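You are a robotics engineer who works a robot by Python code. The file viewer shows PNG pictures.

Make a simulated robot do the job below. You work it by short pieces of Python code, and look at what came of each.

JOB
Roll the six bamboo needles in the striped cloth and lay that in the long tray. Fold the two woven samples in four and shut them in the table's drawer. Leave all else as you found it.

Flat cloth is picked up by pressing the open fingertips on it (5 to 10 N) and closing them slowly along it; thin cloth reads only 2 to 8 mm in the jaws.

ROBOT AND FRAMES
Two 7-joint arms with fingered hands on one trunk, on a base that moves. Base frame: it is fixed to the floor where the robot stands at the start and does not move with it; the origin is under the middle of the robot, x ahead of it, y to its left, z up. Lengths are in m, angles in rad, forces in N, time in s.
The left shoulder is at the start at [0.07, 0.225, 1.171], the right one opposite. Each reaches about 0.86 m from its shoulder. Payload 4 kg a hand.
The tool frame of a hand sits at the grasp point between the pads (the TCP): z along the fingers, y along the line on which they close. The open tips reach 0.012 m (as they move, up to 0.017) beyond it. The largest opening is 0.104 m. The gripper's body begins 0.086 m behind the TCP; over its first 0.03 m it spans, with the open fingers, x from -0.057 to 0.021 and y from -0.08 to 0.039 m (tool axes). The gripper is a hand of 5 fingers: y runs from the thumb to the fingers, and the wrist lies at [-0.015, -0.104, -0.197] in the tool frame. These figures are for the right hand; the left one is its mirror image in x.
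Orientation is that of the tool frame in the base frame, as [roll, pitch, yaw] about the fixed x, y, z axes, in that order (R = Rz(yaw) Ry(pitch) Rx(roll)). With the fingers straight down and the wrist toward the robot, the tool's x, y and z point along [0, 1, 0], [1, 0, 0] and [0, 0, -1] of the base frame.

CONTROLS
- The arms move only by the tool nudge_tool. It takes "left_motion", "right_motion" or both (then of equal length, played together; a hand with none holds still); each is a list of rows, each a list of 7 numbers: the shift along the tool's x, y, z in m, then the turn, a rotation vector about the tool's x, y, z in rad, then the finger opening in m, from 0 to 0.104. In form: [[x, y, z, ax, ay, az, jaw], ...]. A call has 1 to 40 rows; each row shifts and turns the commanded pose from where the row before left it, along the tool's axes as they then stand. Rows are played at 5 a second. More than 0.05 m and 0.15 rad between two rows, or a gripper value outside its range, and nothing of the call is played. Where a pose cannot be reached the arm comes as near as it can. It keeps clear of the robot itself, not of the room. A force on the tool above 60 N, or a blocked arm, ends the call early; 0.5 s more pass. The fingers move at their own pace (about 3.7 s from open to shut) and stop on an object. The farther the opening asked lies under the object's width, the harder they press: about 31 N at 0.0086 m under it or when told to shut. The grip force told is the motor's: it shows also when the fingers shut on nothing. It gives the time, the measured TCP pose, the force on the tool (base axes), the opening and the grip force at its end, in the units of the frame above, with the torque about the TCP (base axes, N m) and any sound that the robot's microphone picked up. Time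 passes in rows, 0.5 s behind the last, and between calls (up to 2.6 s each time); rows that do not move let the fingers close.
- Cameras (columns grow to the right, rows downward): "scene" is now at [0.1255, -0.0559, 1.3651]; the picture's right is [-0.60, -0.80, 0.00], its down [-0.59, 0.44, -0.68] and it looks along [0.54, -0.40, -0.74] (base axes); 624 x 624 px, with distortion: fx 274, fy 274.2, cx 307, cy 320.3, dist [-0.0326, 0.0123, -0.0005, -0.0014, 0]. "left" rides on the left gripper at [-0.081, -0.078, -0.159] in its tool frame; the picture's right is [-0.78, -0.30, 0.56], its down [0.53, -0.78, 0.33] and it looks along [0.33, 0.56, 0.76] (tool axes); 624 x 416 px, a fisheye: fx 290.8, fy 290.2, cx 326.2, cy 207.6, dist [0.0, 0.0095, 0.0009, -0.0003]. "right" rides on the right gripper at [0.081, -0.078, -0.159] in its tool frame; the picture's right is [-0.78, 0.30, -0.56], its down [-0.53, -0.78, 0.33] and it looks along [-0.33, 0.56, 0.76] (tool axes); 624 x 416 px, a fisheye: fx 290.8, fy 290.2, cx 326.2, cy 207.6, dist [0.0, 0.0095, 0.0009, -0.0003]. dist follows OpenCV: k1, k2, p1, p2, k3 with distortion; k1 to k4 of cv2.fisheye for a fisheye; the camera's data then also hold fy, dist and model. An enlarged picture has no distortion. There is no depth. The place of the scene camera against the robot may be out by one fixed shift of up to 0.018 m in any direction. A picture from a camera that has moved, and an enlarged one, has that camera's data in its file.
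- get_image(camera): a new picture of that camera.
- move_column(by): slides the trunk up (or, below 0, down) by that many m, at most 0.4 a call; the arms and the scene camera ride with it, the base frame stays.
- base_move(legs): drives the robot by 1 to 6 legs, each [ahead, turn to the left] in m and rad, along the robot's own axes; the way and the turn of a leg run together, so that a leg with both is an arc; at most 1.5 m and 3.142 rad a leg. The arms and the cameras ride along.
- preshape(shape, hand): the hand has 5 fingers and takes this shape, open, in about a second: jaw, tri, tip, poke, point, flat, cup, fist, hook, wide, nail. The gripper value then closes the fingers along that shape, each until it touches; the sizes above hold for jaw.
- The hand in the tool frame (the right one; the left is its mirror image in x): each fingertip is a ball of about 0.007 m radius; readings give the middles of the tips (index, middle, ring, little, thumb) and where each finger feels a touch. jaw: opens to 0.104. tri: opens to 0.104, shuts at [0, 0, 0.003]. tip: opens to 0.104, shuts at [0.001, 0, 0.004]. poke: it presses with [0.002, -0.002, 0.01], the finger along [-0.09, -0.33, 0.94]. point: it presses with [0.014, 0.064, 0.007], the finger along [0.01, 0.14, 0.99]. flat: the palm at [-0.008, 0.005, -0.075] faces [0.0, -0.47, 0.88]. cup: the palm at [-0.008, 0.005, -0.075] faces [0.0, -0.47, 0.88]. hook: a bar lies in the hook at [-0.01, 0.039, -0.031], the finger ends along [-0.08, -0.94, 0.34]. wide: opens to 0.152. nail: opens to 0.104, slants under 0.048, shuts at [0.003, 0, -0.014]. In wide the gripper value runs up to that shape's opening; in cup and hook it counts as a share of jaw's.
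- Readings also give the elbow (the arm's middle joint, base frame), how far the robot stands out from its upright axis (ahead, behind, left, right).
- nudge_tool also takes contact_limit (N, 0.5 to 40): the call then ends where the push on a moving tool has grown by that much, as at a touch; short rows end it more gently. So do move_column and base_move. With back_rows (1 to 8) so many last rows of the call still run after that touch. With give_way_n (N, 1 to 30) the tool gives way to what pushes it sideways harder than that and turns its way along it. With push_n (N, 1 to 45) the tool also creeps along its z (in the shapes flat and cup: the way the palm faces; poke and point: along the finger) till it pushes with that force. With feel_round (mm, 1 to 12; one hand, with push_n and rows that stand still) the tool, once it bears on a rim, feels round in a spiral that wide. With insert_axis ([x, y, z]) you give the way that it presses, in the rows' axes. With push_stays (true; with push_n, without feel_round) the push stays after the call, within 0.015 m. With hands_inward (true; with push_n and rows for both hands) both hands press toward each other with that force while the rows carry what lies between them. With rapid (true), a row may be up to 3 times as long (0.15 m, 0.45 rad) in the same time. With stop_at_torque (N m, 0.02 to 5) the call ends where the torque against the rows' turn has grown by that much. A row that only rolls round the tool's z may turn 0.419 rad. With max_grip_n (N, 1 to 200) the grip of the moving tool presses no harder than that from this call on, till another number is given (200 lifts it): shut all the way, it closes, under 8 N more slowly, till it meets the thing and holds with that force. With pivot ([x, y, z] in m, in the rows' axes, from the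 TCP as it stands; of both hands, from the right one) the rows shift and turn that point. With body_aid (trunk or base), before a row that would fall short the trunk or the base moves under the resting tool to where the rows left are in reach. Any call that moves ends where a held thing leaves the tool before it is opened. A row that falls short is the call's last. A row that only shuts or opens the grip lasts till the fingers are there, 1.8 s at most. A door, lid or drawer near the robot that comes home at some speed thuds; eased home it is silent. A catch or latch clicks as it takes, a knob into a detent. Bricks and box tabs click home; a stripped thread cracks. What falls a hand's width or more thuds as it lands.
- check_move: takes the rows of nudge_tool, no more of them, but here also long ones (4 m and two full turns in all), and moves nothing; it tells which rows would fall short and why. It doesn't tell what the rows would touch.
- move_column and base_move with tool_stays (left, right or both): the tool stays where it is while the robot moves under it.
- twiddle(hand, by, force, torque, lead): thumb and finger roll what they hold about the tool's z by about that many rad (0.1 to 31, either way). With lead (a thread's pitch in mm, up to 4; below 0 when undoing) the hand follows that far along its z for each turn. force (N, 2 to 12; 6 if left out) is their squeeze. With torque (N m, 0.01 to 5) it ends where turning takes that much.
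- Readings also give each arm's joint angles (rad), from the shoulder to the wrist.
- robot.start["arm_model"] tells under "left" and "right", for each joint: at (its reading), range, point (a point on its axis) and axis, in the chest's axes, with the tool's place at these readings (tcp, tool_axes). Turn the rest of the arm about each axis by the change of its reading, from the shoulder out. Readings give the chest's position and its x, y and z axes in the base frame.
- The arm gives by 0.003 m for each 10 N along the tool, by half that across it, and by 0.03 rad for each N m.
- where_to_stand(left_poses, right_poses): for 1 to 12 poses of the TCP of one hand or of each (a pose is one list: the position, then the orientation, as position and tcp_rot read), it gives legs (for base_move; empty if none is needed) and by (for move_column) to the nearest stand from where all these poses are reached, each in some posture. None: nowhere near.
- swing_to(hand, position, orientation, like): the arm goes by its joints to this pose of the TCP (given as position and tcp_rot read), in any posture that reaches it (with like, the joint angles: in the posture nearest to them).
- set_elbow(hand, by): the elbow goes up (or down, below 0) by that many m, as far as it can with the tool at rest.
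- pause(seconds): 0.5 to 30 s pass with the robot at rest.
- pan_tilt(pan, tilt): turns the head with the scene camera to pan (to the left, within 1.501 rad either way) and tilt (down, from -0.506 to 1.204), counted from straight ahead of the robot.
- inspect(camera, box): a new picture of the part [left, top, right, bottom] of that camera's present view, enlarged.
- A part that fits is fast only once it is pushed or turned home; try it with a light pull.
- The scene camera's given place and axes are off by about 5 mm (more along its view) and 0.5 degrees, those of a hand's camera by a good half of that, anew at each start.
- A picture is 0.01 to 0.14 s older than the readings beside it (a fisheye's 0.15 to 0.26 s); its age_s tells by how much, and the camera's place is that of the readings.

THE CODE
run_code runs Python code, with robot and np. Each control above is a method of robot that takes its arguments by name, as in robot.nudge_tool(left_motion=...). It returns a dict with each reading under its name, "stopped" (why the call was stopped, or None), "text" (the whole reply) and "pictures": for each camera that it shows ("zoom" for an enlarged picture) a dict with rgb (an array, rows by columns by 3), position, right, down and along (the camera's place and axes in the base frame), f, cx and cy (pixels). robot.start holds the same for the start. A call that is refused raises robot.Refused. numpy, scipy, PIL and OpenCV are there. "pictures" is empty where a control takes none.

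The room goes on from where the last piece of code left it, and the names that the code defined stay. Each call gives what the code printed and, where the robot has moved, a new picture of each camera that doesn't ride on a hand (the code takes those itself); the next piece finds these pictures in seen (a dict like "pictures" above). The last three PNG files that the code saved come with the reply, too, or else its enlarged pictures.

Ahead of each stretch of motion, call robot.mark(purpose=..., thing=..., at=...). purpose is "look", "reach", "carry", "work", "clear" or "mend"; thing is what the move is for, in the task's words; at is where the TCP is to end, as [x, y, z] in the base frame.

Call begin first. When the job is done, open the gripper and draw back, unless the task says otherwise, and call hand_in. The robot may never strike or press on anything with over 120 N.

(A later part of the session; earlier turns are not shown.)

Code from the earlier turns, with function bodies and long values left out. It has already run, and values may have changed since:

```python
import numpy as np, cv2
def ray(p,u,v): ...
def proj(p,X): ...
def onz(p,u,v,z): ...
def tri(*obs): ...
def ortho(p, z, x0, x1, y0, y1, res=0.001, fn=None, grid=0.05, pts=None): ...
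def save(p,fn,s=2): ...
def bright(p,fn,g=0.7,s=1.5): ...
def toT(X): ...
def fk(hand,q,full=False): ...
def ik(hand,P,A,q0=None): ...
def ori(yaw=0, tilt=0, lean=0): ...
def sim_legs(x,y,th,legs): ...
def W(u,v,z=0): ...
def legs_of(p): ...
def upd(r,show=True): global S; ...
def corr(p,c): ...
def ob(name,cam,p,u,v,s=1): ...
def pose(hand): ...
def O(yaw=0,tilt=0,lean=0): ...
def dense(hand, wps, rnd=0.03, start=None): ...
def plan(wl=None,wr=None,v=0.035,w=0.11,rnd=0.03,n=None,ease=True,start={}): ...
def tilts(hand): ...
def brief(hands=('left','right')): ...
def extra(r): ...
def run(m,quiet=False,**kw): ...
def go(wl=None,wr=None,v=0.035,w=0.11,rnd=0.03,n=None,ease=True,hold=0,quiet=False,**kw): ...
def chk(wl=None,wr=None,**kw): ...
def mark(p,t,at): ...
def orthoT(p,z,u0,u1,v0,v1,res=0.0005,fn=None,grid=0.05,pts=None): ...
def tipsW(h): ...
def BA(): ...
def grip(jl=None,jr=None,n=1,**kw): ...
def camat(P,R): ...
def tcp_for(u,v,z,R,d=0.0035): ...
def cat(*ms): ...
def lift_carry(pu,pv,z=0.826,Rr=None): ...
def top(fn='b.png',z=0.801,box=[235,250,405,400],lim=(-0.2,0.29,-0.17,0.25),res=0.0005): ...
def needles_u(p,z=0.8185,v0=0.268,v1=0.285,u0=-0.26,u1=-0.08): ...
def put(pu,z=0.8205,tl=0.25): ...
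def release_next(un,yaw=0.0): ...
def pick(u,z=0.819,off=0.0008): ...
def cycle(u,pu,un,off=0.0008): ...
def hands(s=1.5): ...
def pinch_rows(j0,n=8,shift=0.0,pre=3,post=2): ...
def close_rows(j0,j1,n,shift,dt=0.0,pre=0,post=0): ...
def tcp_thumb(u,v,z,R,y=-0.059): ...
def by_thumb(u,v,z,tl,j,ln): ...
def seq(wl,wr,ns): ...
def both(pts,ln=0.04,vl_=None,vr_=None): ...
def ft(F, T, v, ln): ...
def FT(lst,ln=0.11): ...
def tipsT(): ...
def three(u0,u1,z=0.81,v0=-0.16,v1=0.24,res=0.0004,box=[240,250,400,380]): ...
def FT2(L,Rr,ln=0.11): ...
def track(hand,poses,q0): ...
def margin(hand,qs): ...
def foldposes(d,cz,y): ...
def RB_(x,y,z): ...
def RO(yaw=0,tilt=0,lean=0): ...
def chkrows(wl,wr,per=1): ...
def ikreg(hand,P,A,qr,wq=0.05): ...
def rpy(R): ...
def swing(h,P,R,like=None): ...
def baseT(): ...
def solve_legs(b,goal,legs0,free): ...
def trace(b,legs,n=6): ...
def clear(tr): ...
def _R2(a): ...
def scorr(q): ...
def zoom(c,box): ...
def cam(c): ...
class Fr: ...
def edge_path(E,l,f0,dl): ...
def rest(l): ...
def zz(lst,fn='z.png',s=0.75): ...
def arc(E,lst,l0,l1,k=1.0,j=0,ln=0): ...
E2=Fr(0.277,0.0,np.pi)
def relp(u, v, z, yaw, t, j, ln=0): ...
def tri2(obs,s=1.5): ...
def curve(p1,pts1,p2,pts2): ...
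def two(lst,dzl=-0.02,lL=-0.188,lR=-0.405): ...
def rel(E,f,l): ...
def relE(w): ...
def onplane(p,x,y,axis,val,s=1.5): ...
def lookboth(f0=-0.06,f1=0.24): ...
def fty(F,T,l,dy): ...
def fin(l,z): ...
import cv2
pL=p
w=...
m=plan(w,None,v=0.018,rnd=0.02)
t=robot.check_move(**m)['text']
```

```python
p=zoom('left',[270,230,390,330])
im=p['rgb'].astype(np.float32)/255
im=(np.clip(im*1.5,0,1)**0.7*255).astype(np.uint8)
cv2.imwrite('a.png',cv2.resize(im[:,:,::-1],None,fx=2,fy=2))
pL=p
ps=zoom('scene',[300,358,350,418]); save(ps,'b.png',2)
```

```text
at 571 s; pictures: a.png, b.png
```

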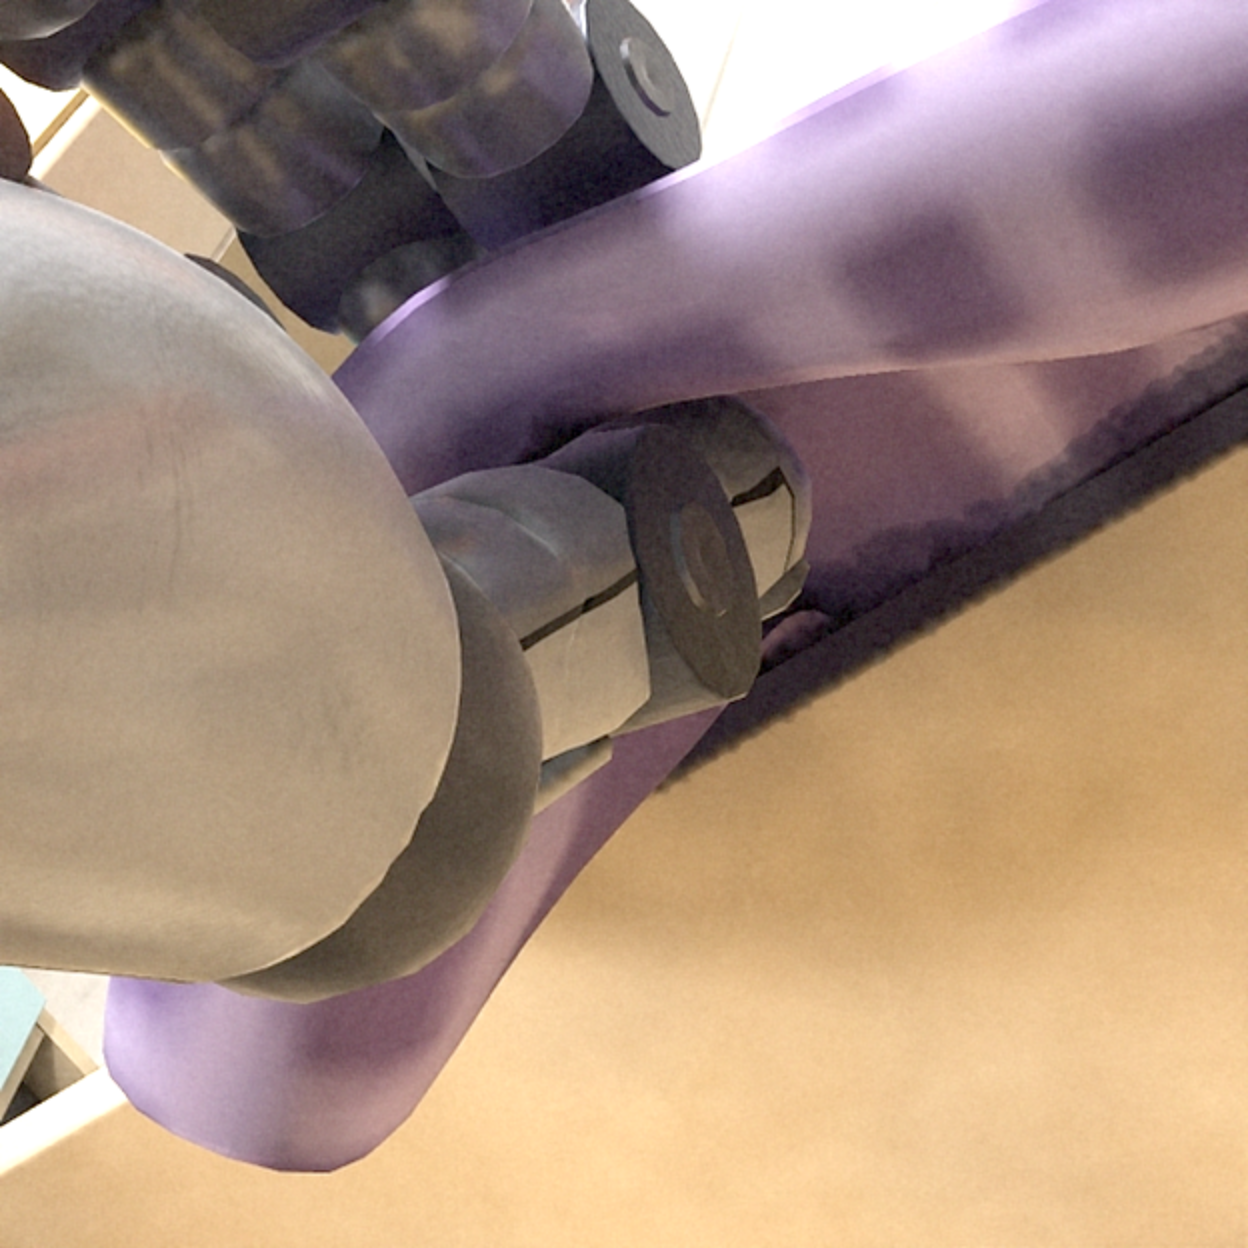

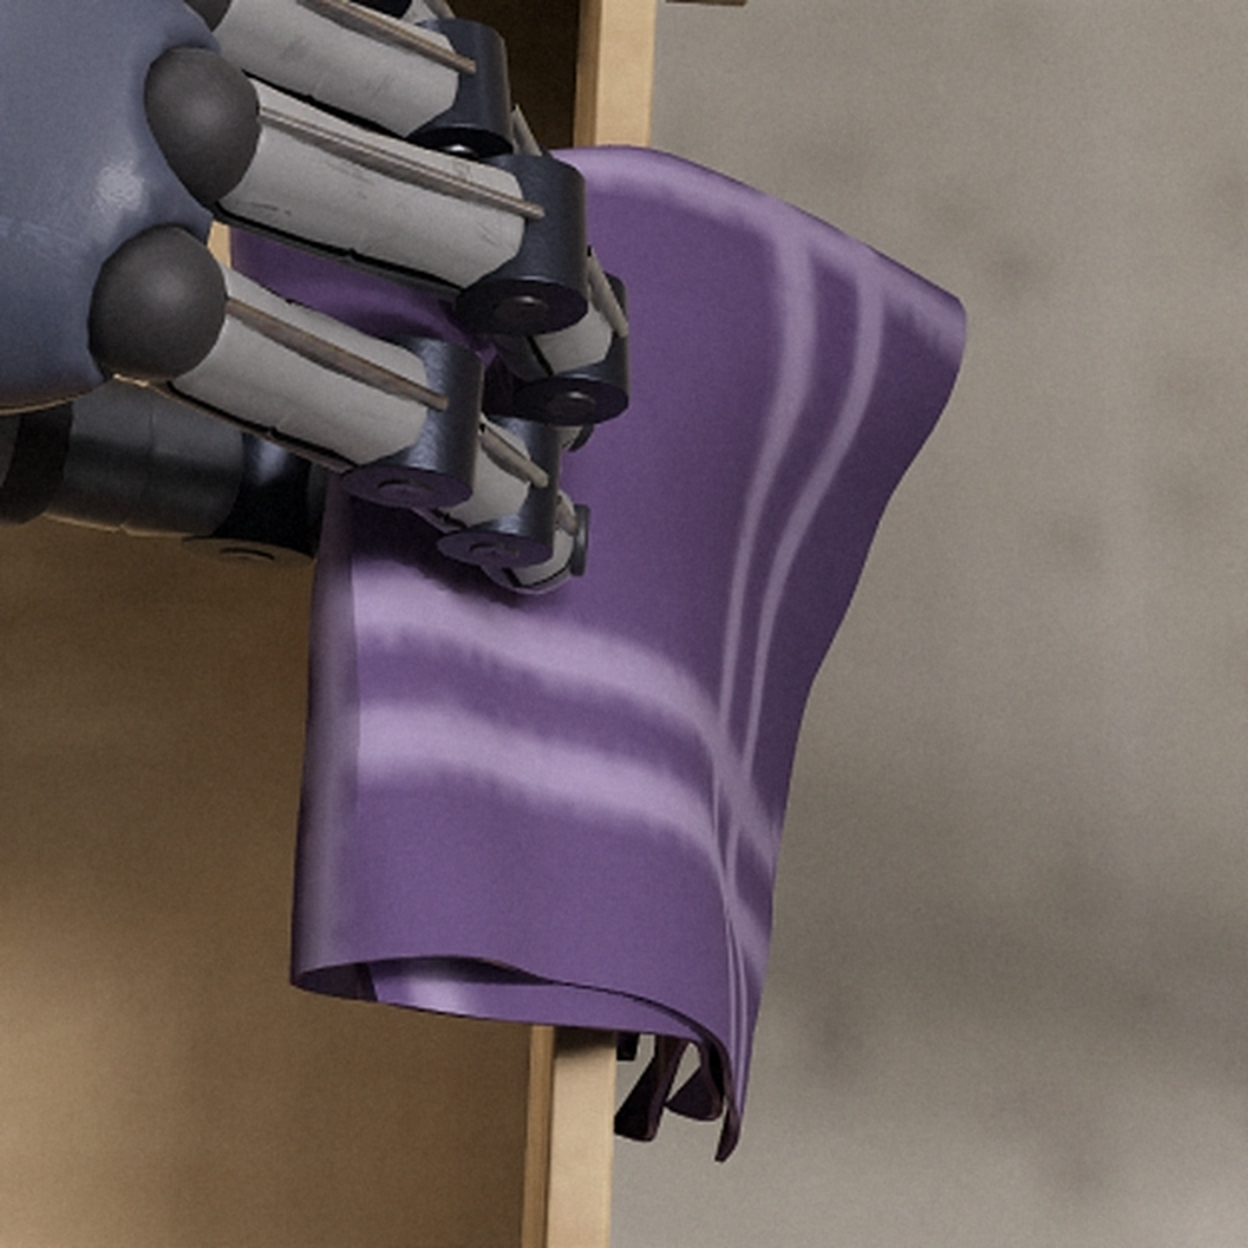

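```python
def Lp(f,l,z,t,j=0,ln=0): return E2.pose(f,l,z,t,j,ln,-np.pi/2)
def Rp(f,l,z,t,j=0,ln=0): return E2.pose(f,l,z,t,j,ln,np.pi/2)
for T in (0.25,0.45):
    w=[Lp(-0.11,-0.035,0.81,-0.7),Lp(-0.11,-0.03,0.89,-0.45),Lp(-0.112,0.05,0.915,-0.35),Lp(-0.115,0.33,0.915,0.0),Lp(-0.115,0.385,0.89,0.1),Lp(-0.115,0.385,0.81,T-0.05),Lp(-0.115,0.34,0.787,T),Lp(-0.115,0.295,0.765,T),Lp(-0.115,0.26,0.72,T),Lp(-0.115,0.235,0.695,T),Lp(-0.115,0.195,0.684,T)]
    r=chkrows(w,None)
    print(T,r if isinstance(r,str) else r)
```

```text
every row is in reach
0.25 {'stopped': None, 'text': 'every row is in reach\nleft fingertips at the last pose, as now bent (base frame): [[1.089, -0.617, 0.677], [1.073, -0.614, 0.677], [1.055, -0.616, 0.682], [1.042, -0.609, 0.694], [1.082, -0.631, 0.683]]', 'every row is in reach': '', 'left fingertips at the last pose, as now bent (base frame)': [[1.089, -0.617, 0.677], [1.073, -0.614, 0.677], [1.055, -0.616, 0.682], [1.042, -0.609, 0.694], [1.082, -0.631, 0.683]], 'pictures': {}}
every row is in reach
0.45 {'stopped': None, 'text': 'every row is in reach\nleft fingertips at the last pose, as now bent (base frame): [[1.089, -0.619, 0.676], [1.072, -0.616, 0.676], [1.055, -0.617, 0.681], [1.043, -0.607, 0.692], [1.082, -0.631, 0.684]]', 'every row is in reach': '', 'left fingertips at the last pose, as now bent (base frame)': [[1.089, -0.619, 0.676], [1.072, -0.616, 0.676], [1.055, -0.617, 0.681], [1.043, -0.607, 0.692], [1.082, -0.631, 0.684]], 'pictures': {}}
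at 574 s; pictures: scene
```

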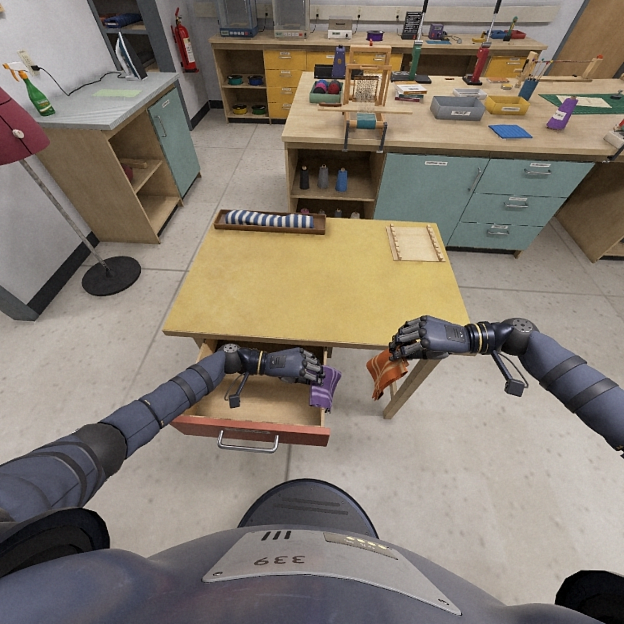

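```python
w=[Lp(-0.11,-0.025,0.815,-0.68),Lp(-0.11,-0.02,0.895,-0.45),Lp(-0.112,0.06,0.92,-0.33),Lp(-0.115,0.33,0.92,0.0),Lp(-0.115,0.392,0.90,0.1),Lp(-0.115,0.388,0.815,0.3)]
m=plan(w,None,v=0.028,rnd=0.03)
print(len(m['left_motion']))
t=robot.check_move(**m)['text'];print(t[:60])
if t.startswith('every'):
    mark('mend','purple woven sample',w[-1][0])
    run(m)
zz([('scene',[140,310,260,430]),('left',[240,200,460,416]),('right',[200,150,320,270])],'z.png')
```

```text
24
every row is in reach
left fingertips at the last pose, as n
  | left joints allow a turn about the tool's z of: [2.443, -2.967]
left T [ 0.3912 -0.3881  0.8135] yaw,tilt,lean [1.571 0.299 0.005] w 0.0038 grip 4.7 F [0.2, -0.5, 0.0]
at 581 s; pictures: scene, z.png
```

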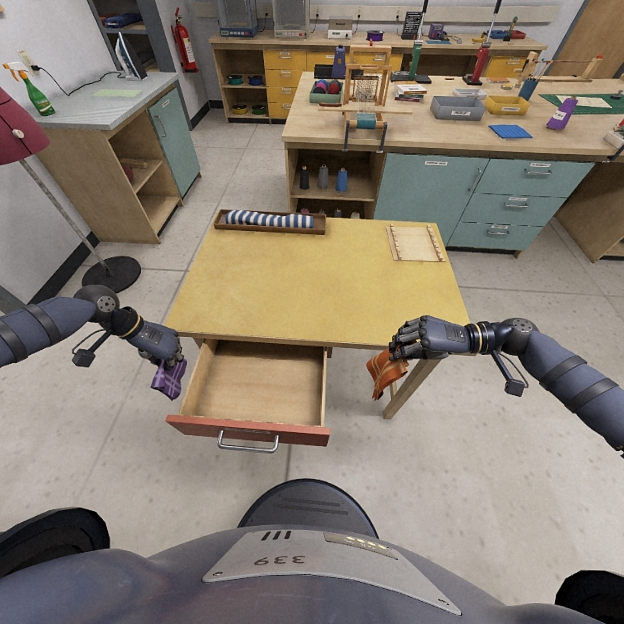

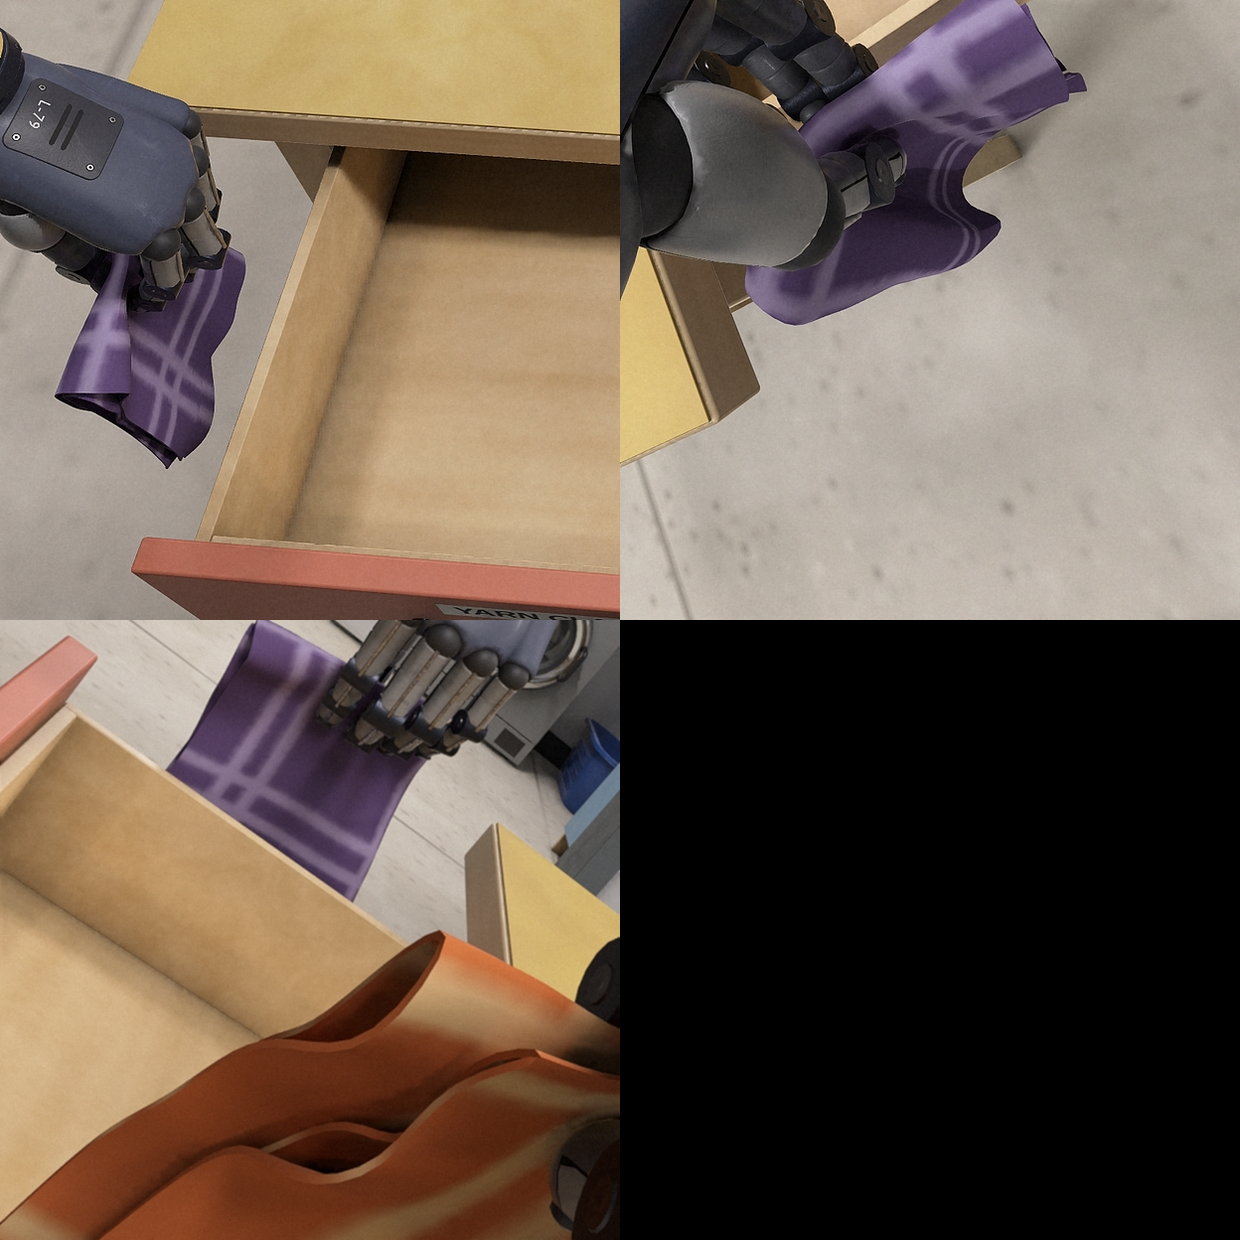

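```python
w=[Lp(-0.115,0.36,0.794,0.42),Lp(-0.115,0.325,0.785,0.5),Lp(-0.115,0.29,0.762,0.52),Lp(-0.115,0.272,0.735,0.52)]
m=plan(w,None,v=0.016,rnd=0.02)
t=robot.check_move(**m)['text'];print(t[:60])
if t.startswith('every'):
    mark('carry','purple woven sample',w[-1][0])
    run(m,contact_limit=8)
zz([('scene',[160,335,260,435]),('left',[240,200,460,416]),('right',[190,160,300,270])],'z.png')
```

```text
every row is in reach
left fingertips at the last pose, as n
  | left joints allow a turn about the tool's z of: [2.618, -3.665]
left T [ 0.3929 -0.272   0.7356] yaw,tilt,lean [ 1.573  0.517 -0.003] w 0.0038 grip 4.9 F [0.3, -1.8, 0.3]
at 592 s; pictures: scene, z.png
```

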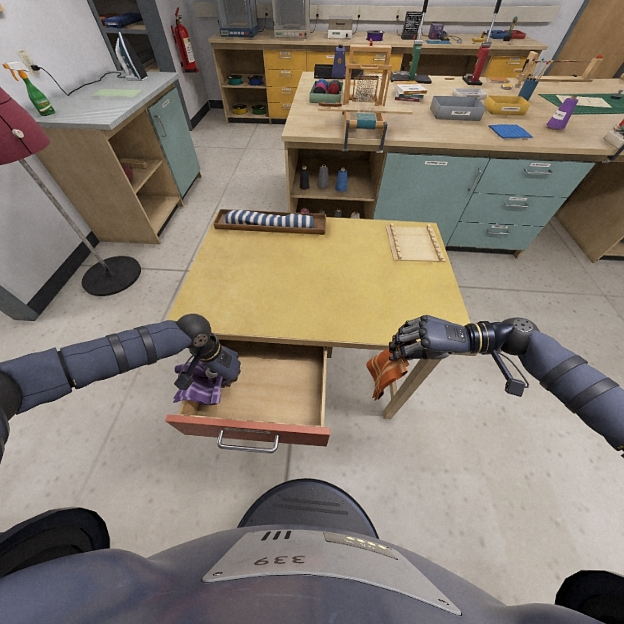

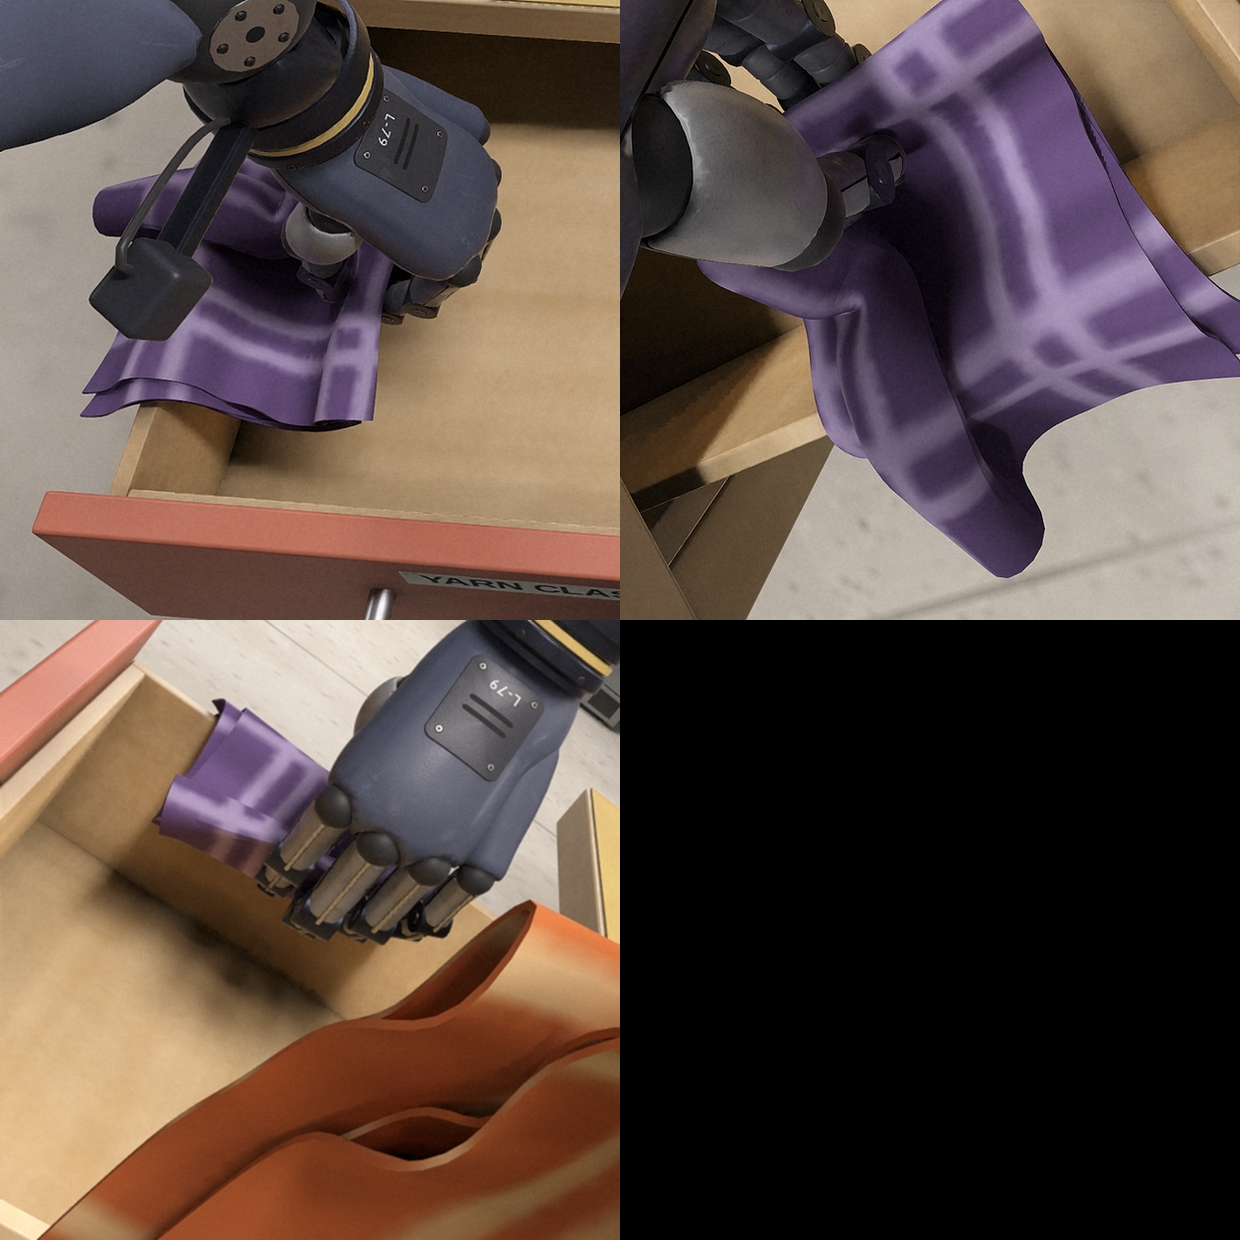

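```python
w=[Lp(-0.115,0.25,0.702,0.52),Lp(-0.115,0.225,0.688,0.52),Lp(-0.117,0.198,0.685,0.52)]
m=plan(w,None,v=0.014,rnd=0.02)
t=robot.check_move(**m)['text'];print(t[:60])
if t.startswith('every'):
    mark('carry','purple woven sample',w[-1][0])
    run(m,contact_limit=8)
zz([('scene',[180,340,280,440]),('left',[240,200,460,416]),('right',[180,170,300,290])],'z.png')
```

```text
every row is in reach
left fingertips at the last pose, as n
  | left joints allow a turn about the tool's z of: [2.443, -3.142]
left T [ 0.3934 -0.1977  0.6847] yaw,tilt,lean [ 1.572  0.517 -0.002] w 0.0038 grip 5.2 F [-0.1, -1.2, -0.9]
at 601 s; pictures: scene, z.png
```

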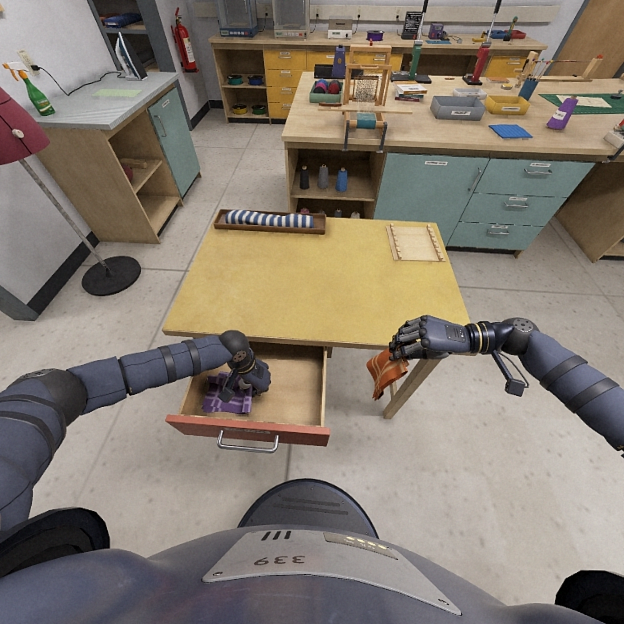

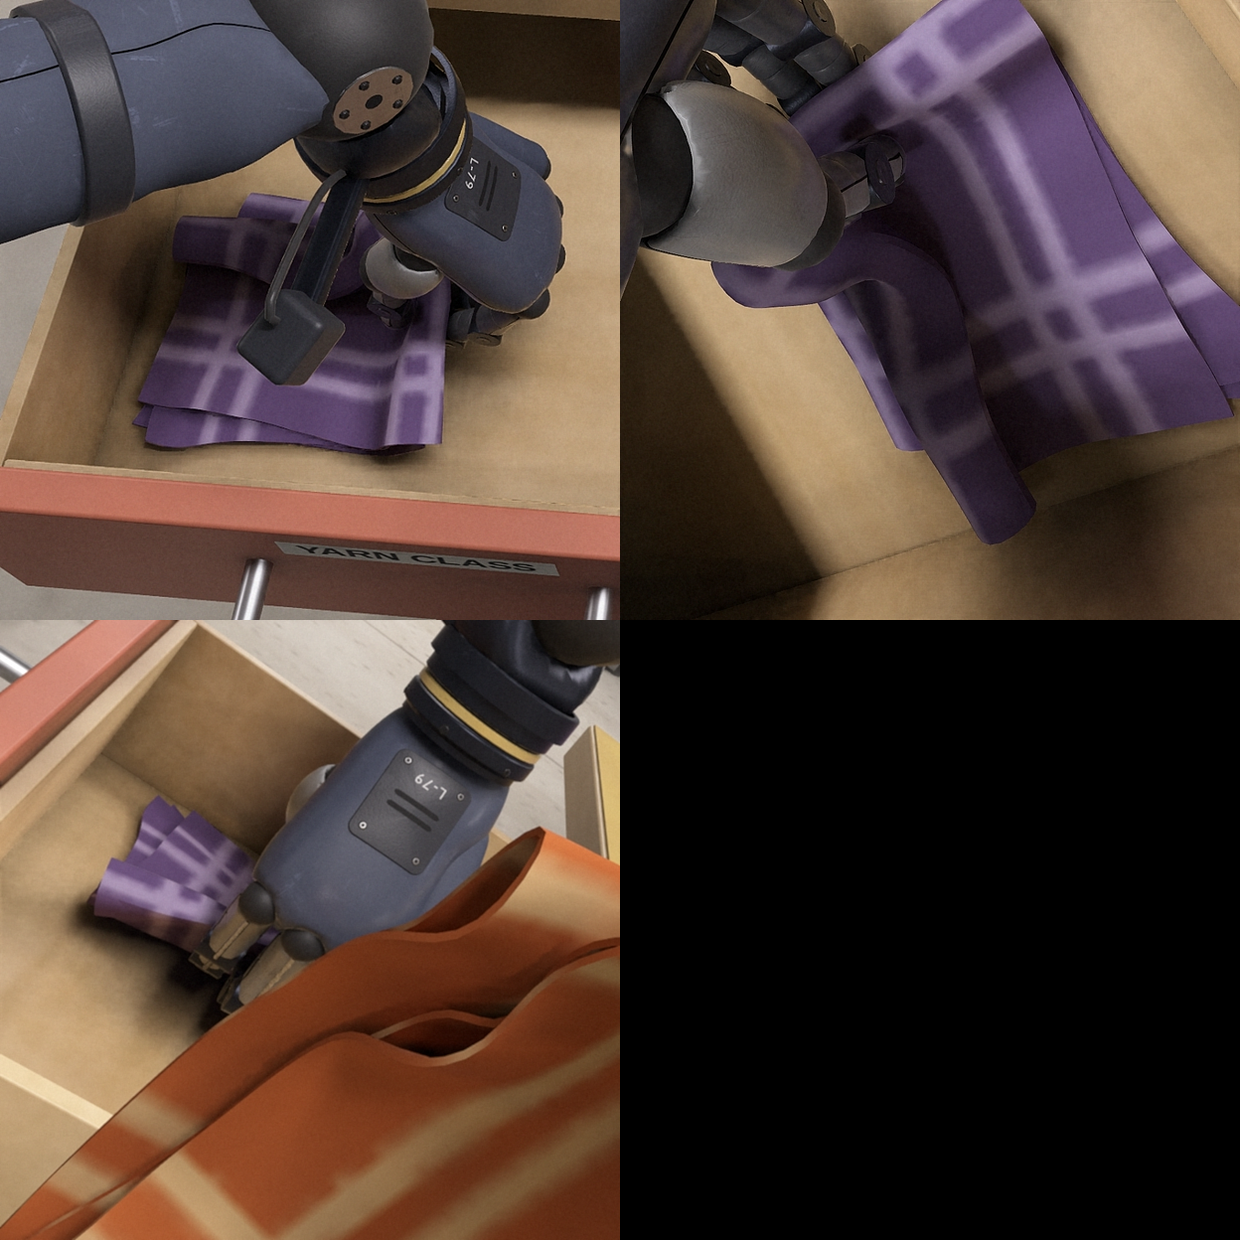

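```python
mark('clear','purple woven sample',Lp(-0.117,0.165,0.79,0.3)[0])
m=seq([Lp(-0.117,0.192,0.688,0.52,0.04),Lp(-0.117,0.184,0.692,0.52,0.04),Lp(-0.117,0.172,0.725,0.45,0.04),Lp(-0.117,0.175,0.79,0.25,0.04)],None,[7,3,4,4])
t=robot.check_move(**m)['text'];print(t[:60])
if t.startswith('every'): run(m)
zz([('scene',[180,340,280,440]),('left',[290,170,510,390]),('right',[180,170,300,290])],'z.png')
```

```text
every row is in reach
left fingertips at the last pose, as n
  | left joints allow a turn about the tool's z of: [2.793, -2.967]
left T [ 0.395  -0.1742  0.7903] yaw,tilt,lean [1.566 0.259 0.007] w 0.0392 grip 0.1 F [-0.5, 0.3, 0.1]
at 607 s; pictures: scene, z.png
```

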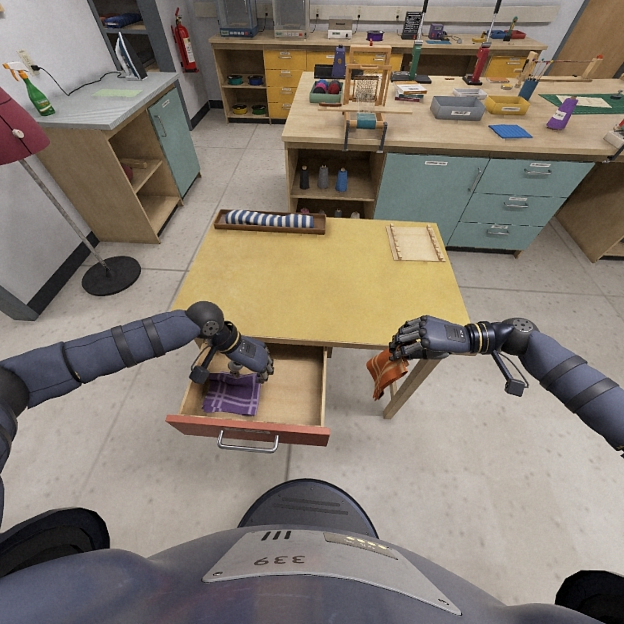

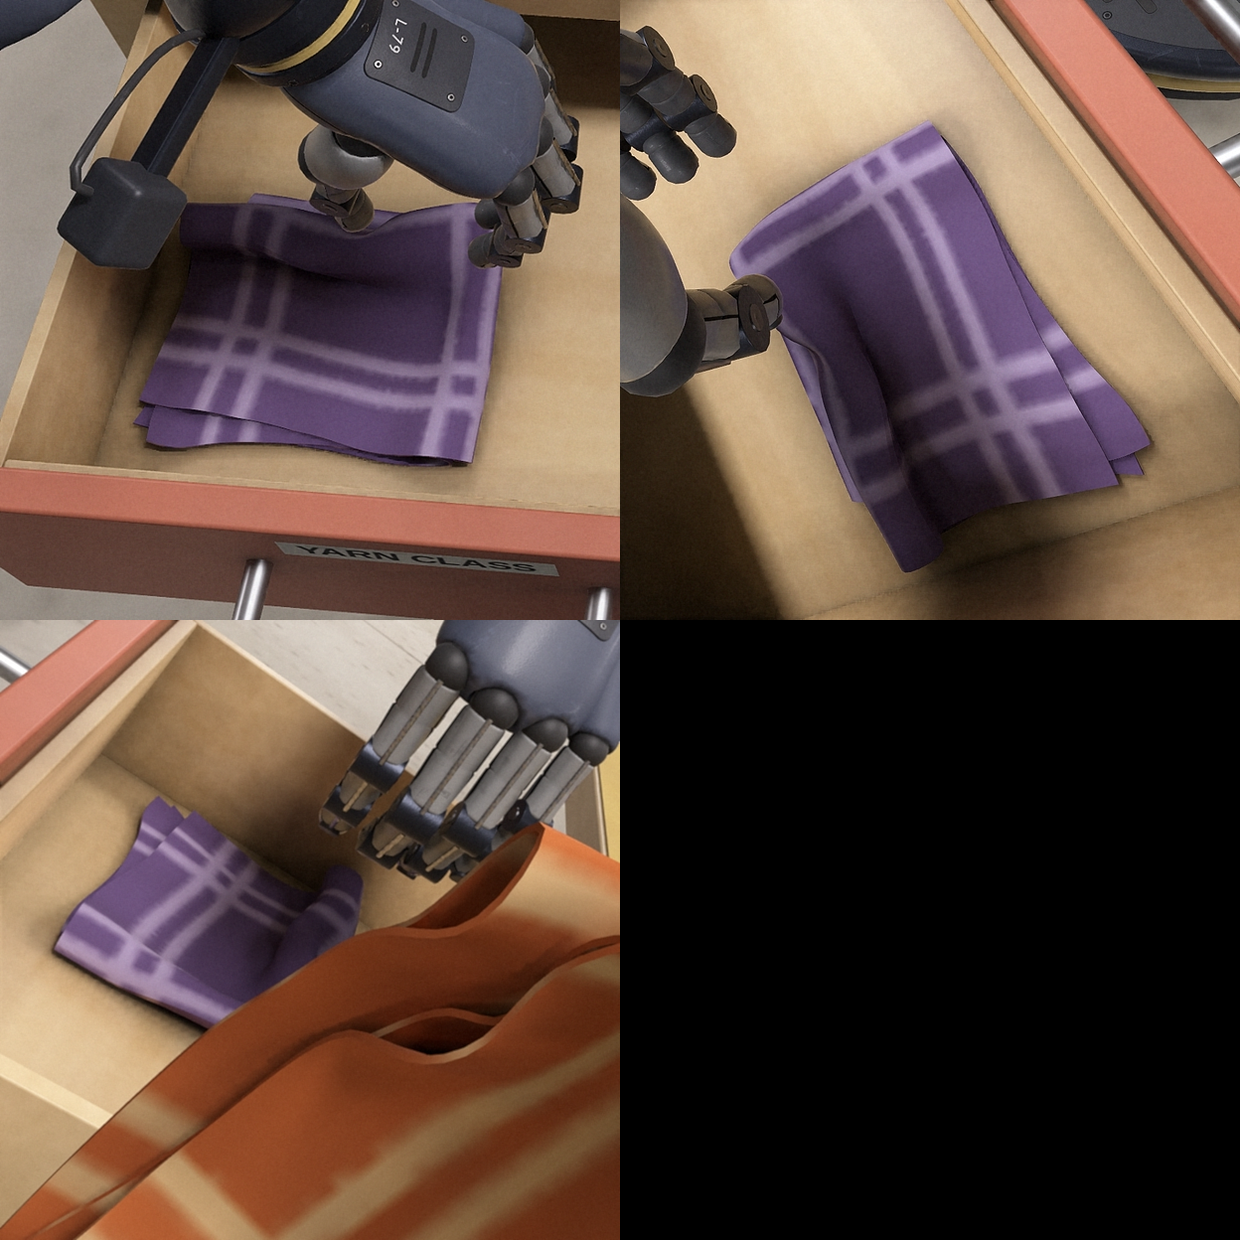

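```python
pL=zoom('left',[320,255,430,380])
im=pL['rgb'].astype(np.float32)/255
im=(np.clip(im*1.5,0,1)**0.7*255).astype(np.uint8)
cv2.imwrite('a.png',cv2.resize(im[:,:,::-1],None,fx=1.6,fy=1.6))
pS=zoom('scene',[200,362,250,402])
im=pS['rgb'].astype(np.float32)/255
im=(np.clip(im*1.3,0,1)**0.8*255).astype(np.uint8)
cv2.imwrite('b.png',cv2.resize(im[:,:,::-1],None,fx=1.6,fy=1.6))
pR=zoom('right',[215,205,260,250])
im=pR['rgb'].astype(np.float32)/255
im=(np.clip(im*1.3,0,1)**0.8*255).astype(np.uint8)
cv2.imwrite('c.png',cv2.resize(im[:,:,::-1],None,fx=1.6,fy=1.6))
```

```text
at 607 s; pictures: a.png, b.png, c.png
```

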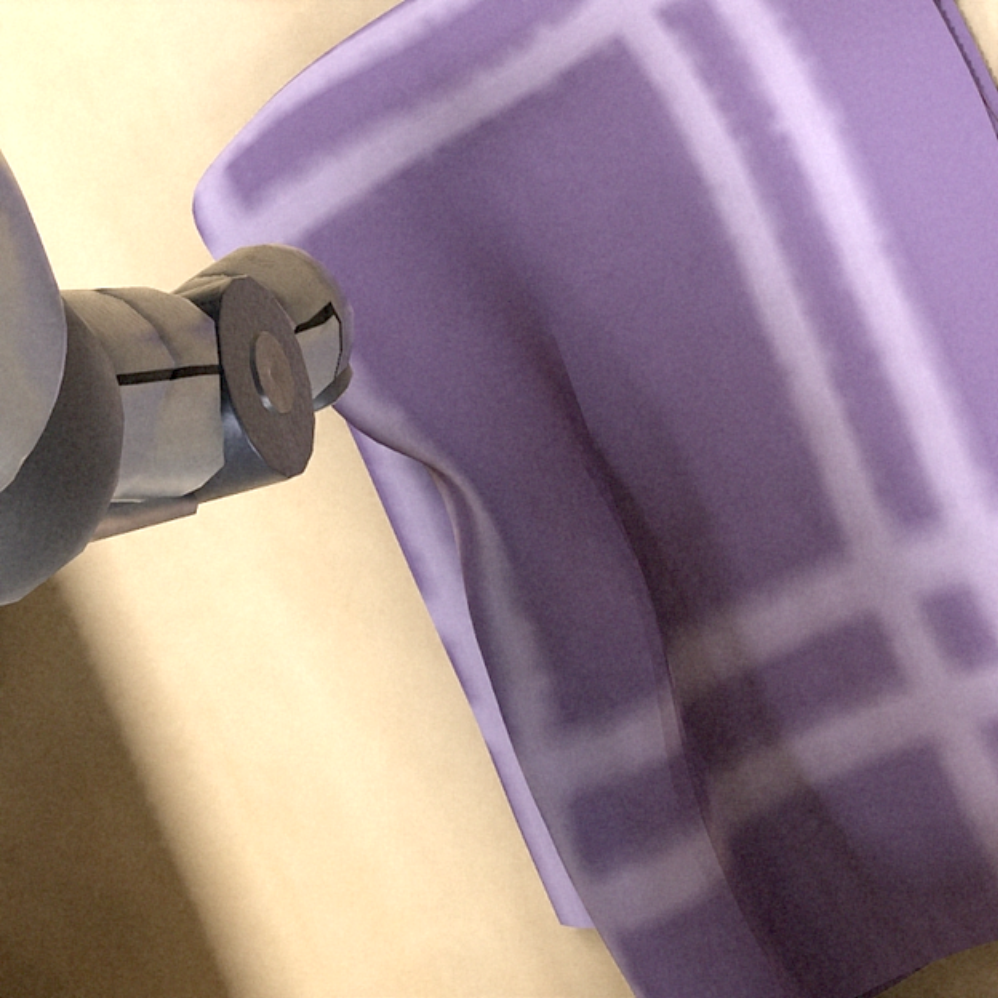

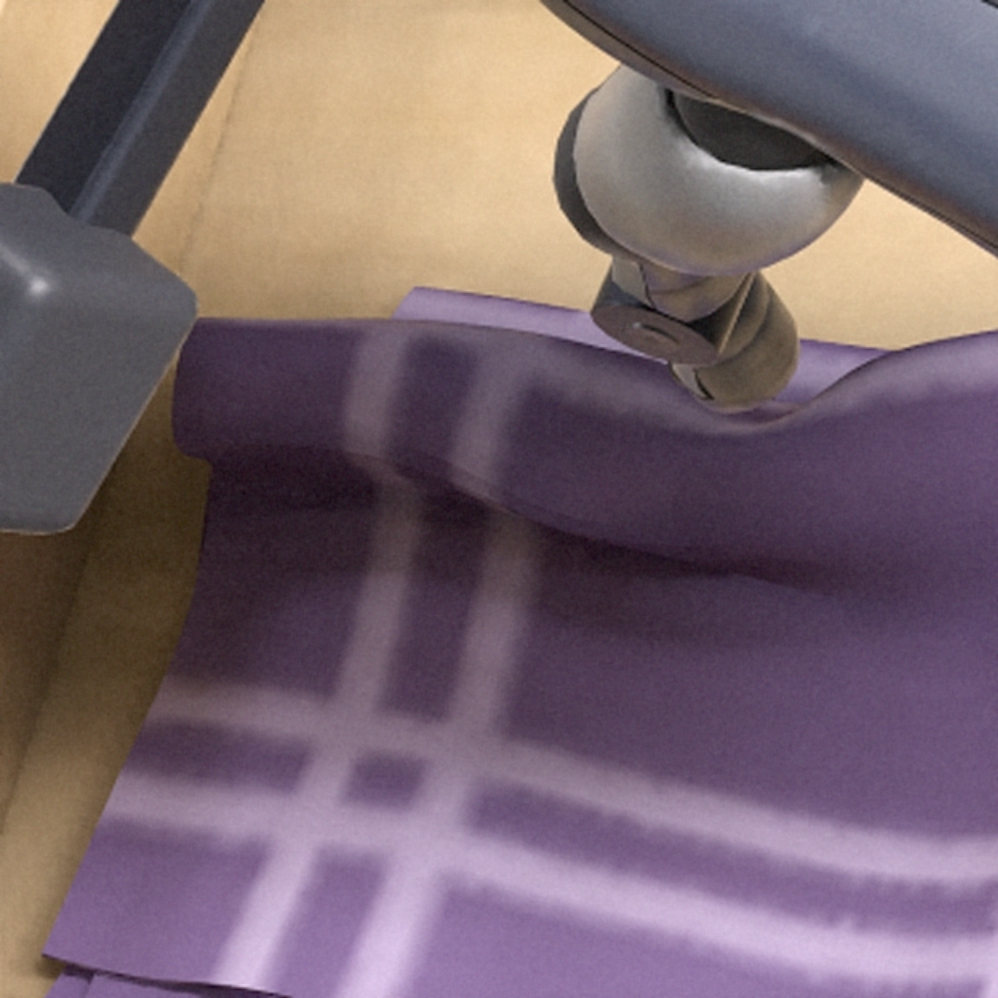

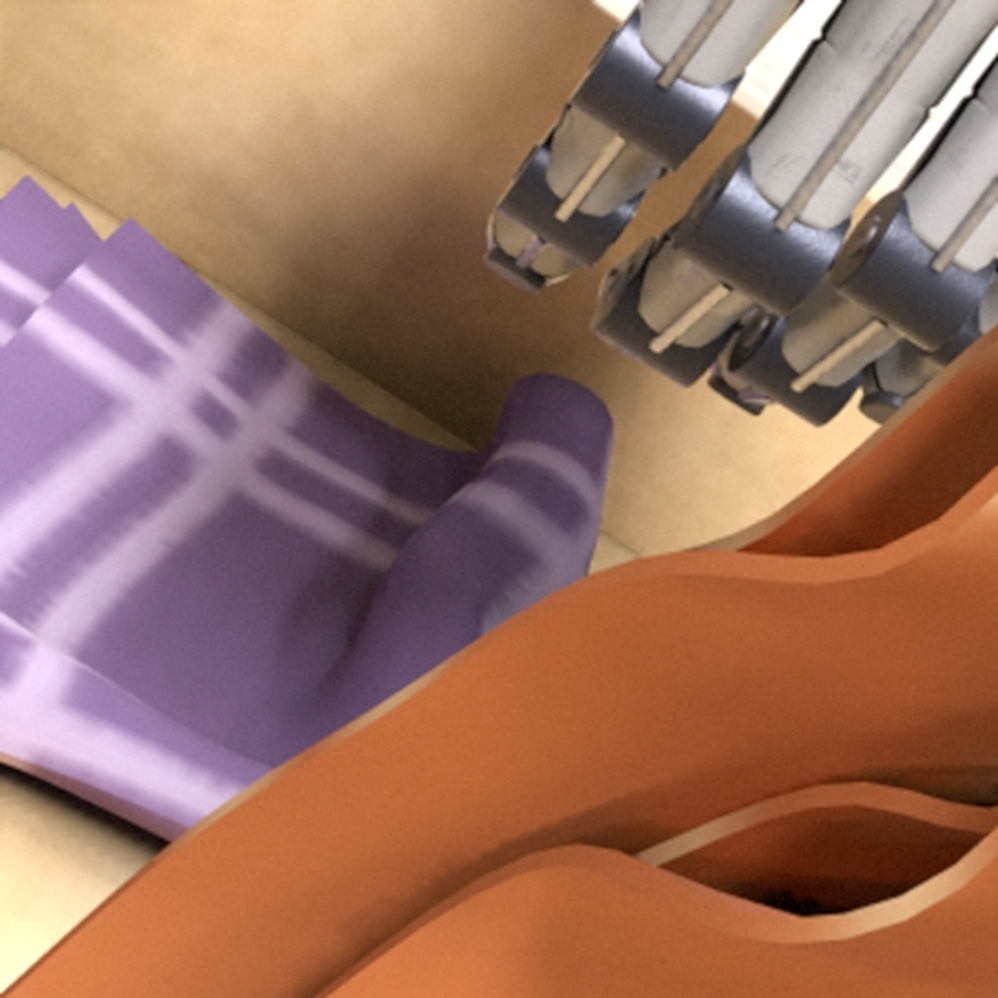

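```python
def T3(*obs):
    r=tri2(list(obs),s=1.6)
    return r
for nm,obs in [('outer',[(pS,372,390),(pR,535,448),(pL,670,882)]),('inner',[(pS,490,415),(pR,500,492),(pL,620,735)]),('cross',[(pS,392,787),(pR,213,420),(pL,955,625)])]:
    try:
        r=T3(*obs); print(nm,r, np.round(E2.to(r[0] if isinstance(r,tuple) else r),4))
    except Exception as e: print(nm,e)
ps=zoom('scene',[190,360,275,425])
E2.ortho(ps,0.668,-0.21,0.0,0.14,0.36,0.00025,'b.png')
pl=zoom('left',[310,190,500,380])
E2.ortho(pl,0.668,-0.21,0.0,0.14,0.36,0.00025,'a.png')
```

```text
outer (array([ 1.0329, -0.7119,  0.6863]), [0.0048, 0.0038, 0.0032]) [-0.082   0.2893  0.6863]
inner (array([ 1.0387, -0.6944,  0.6849]), [0.0054, 0.0041, 0.0033]) [-0.0846  0.271   0.6849]
cross (array([ 1.0824, -0.7105,  0.6623]), [0.0039, 0.0023, 0.0036]) [-0.1305  0.279   0.6623]
at 607 s; pictures: b.png, a.png
```

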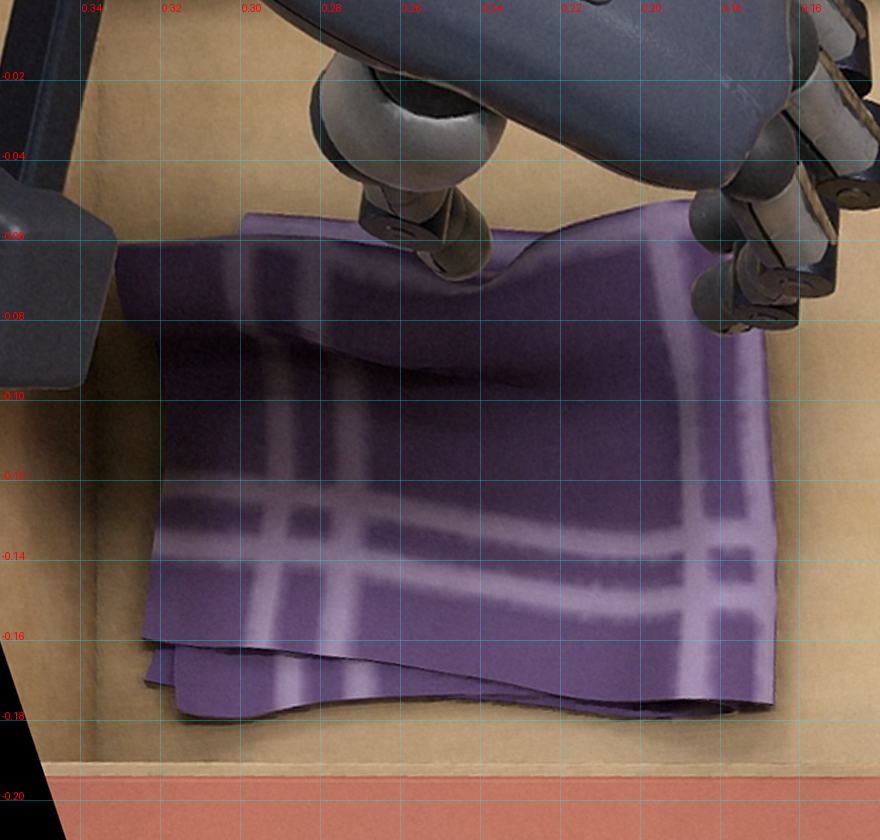

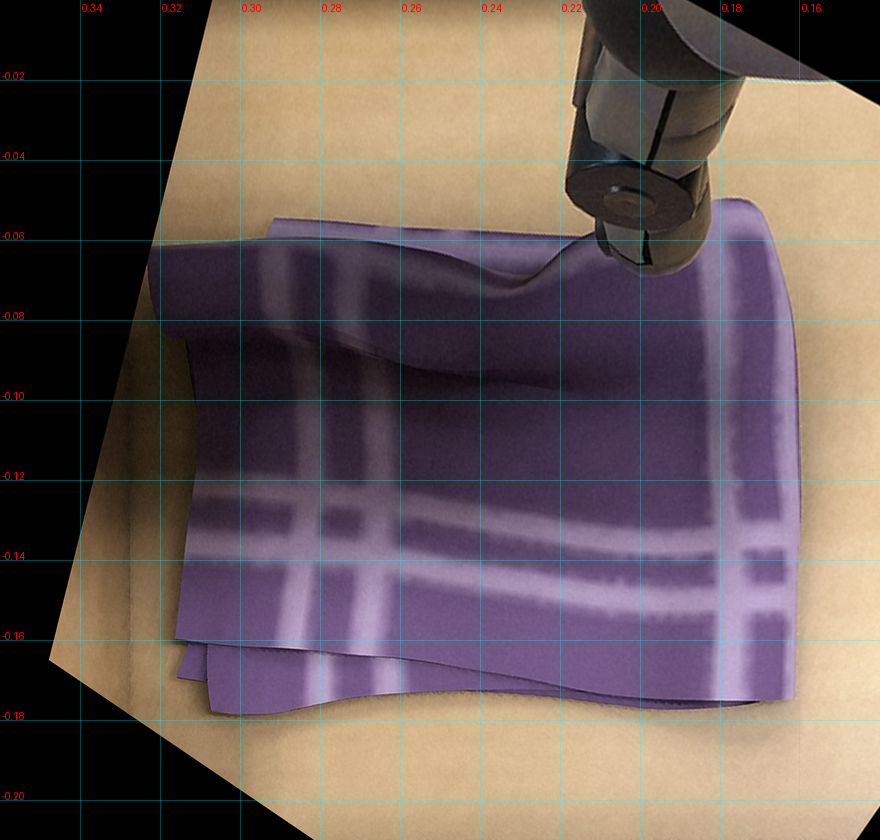

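```python
J=0.039
w=[Lp(-0.128,0.235,0.735,0.08,J,0.3),Lp(-0.122,0.255,0.692,0.0,J,0.36),Lp(-0.10,0.256,0.683,0.0,J,0.36),Lp(-0.072,0.256,0.681,0.0,J,0.36),Lp(-0.052,0.256,0.683,0.0,J,0.38),Lp(-0.054,0.253,0.705,0.0,J,0.38),Lp(-0.095,0.235,0.765,0.0,J,0.25)]
m=plan(w,None,v=0.016,rnd=0.012)
print(len(m['left_motion']))
t=robot.check_move(**m)['text'];print(t[:60])
if t.startswith('every'):
    mark('work','purple woven sample',w[4][0])
    run(m,contact_limit=8)
zz([('scene',[180,340,280,440]),('left',[290,150,510,370]),('right',[180,170,300,290])],'z.png')
```

```text
21
every row is in reach
left fingertips at the last pose, as n
  | left joints allow a turn about the tool's z of: [3.491, -0.349]
left T [ 0.3718 -0.2349  0.7645] yaw,tilt,lean [ 1.578 -0.006  0.251] w 0.0392 grip 0.1 F [0.7, -0.8, 1.1]
at 620 s; pictures: scene, z.png
```

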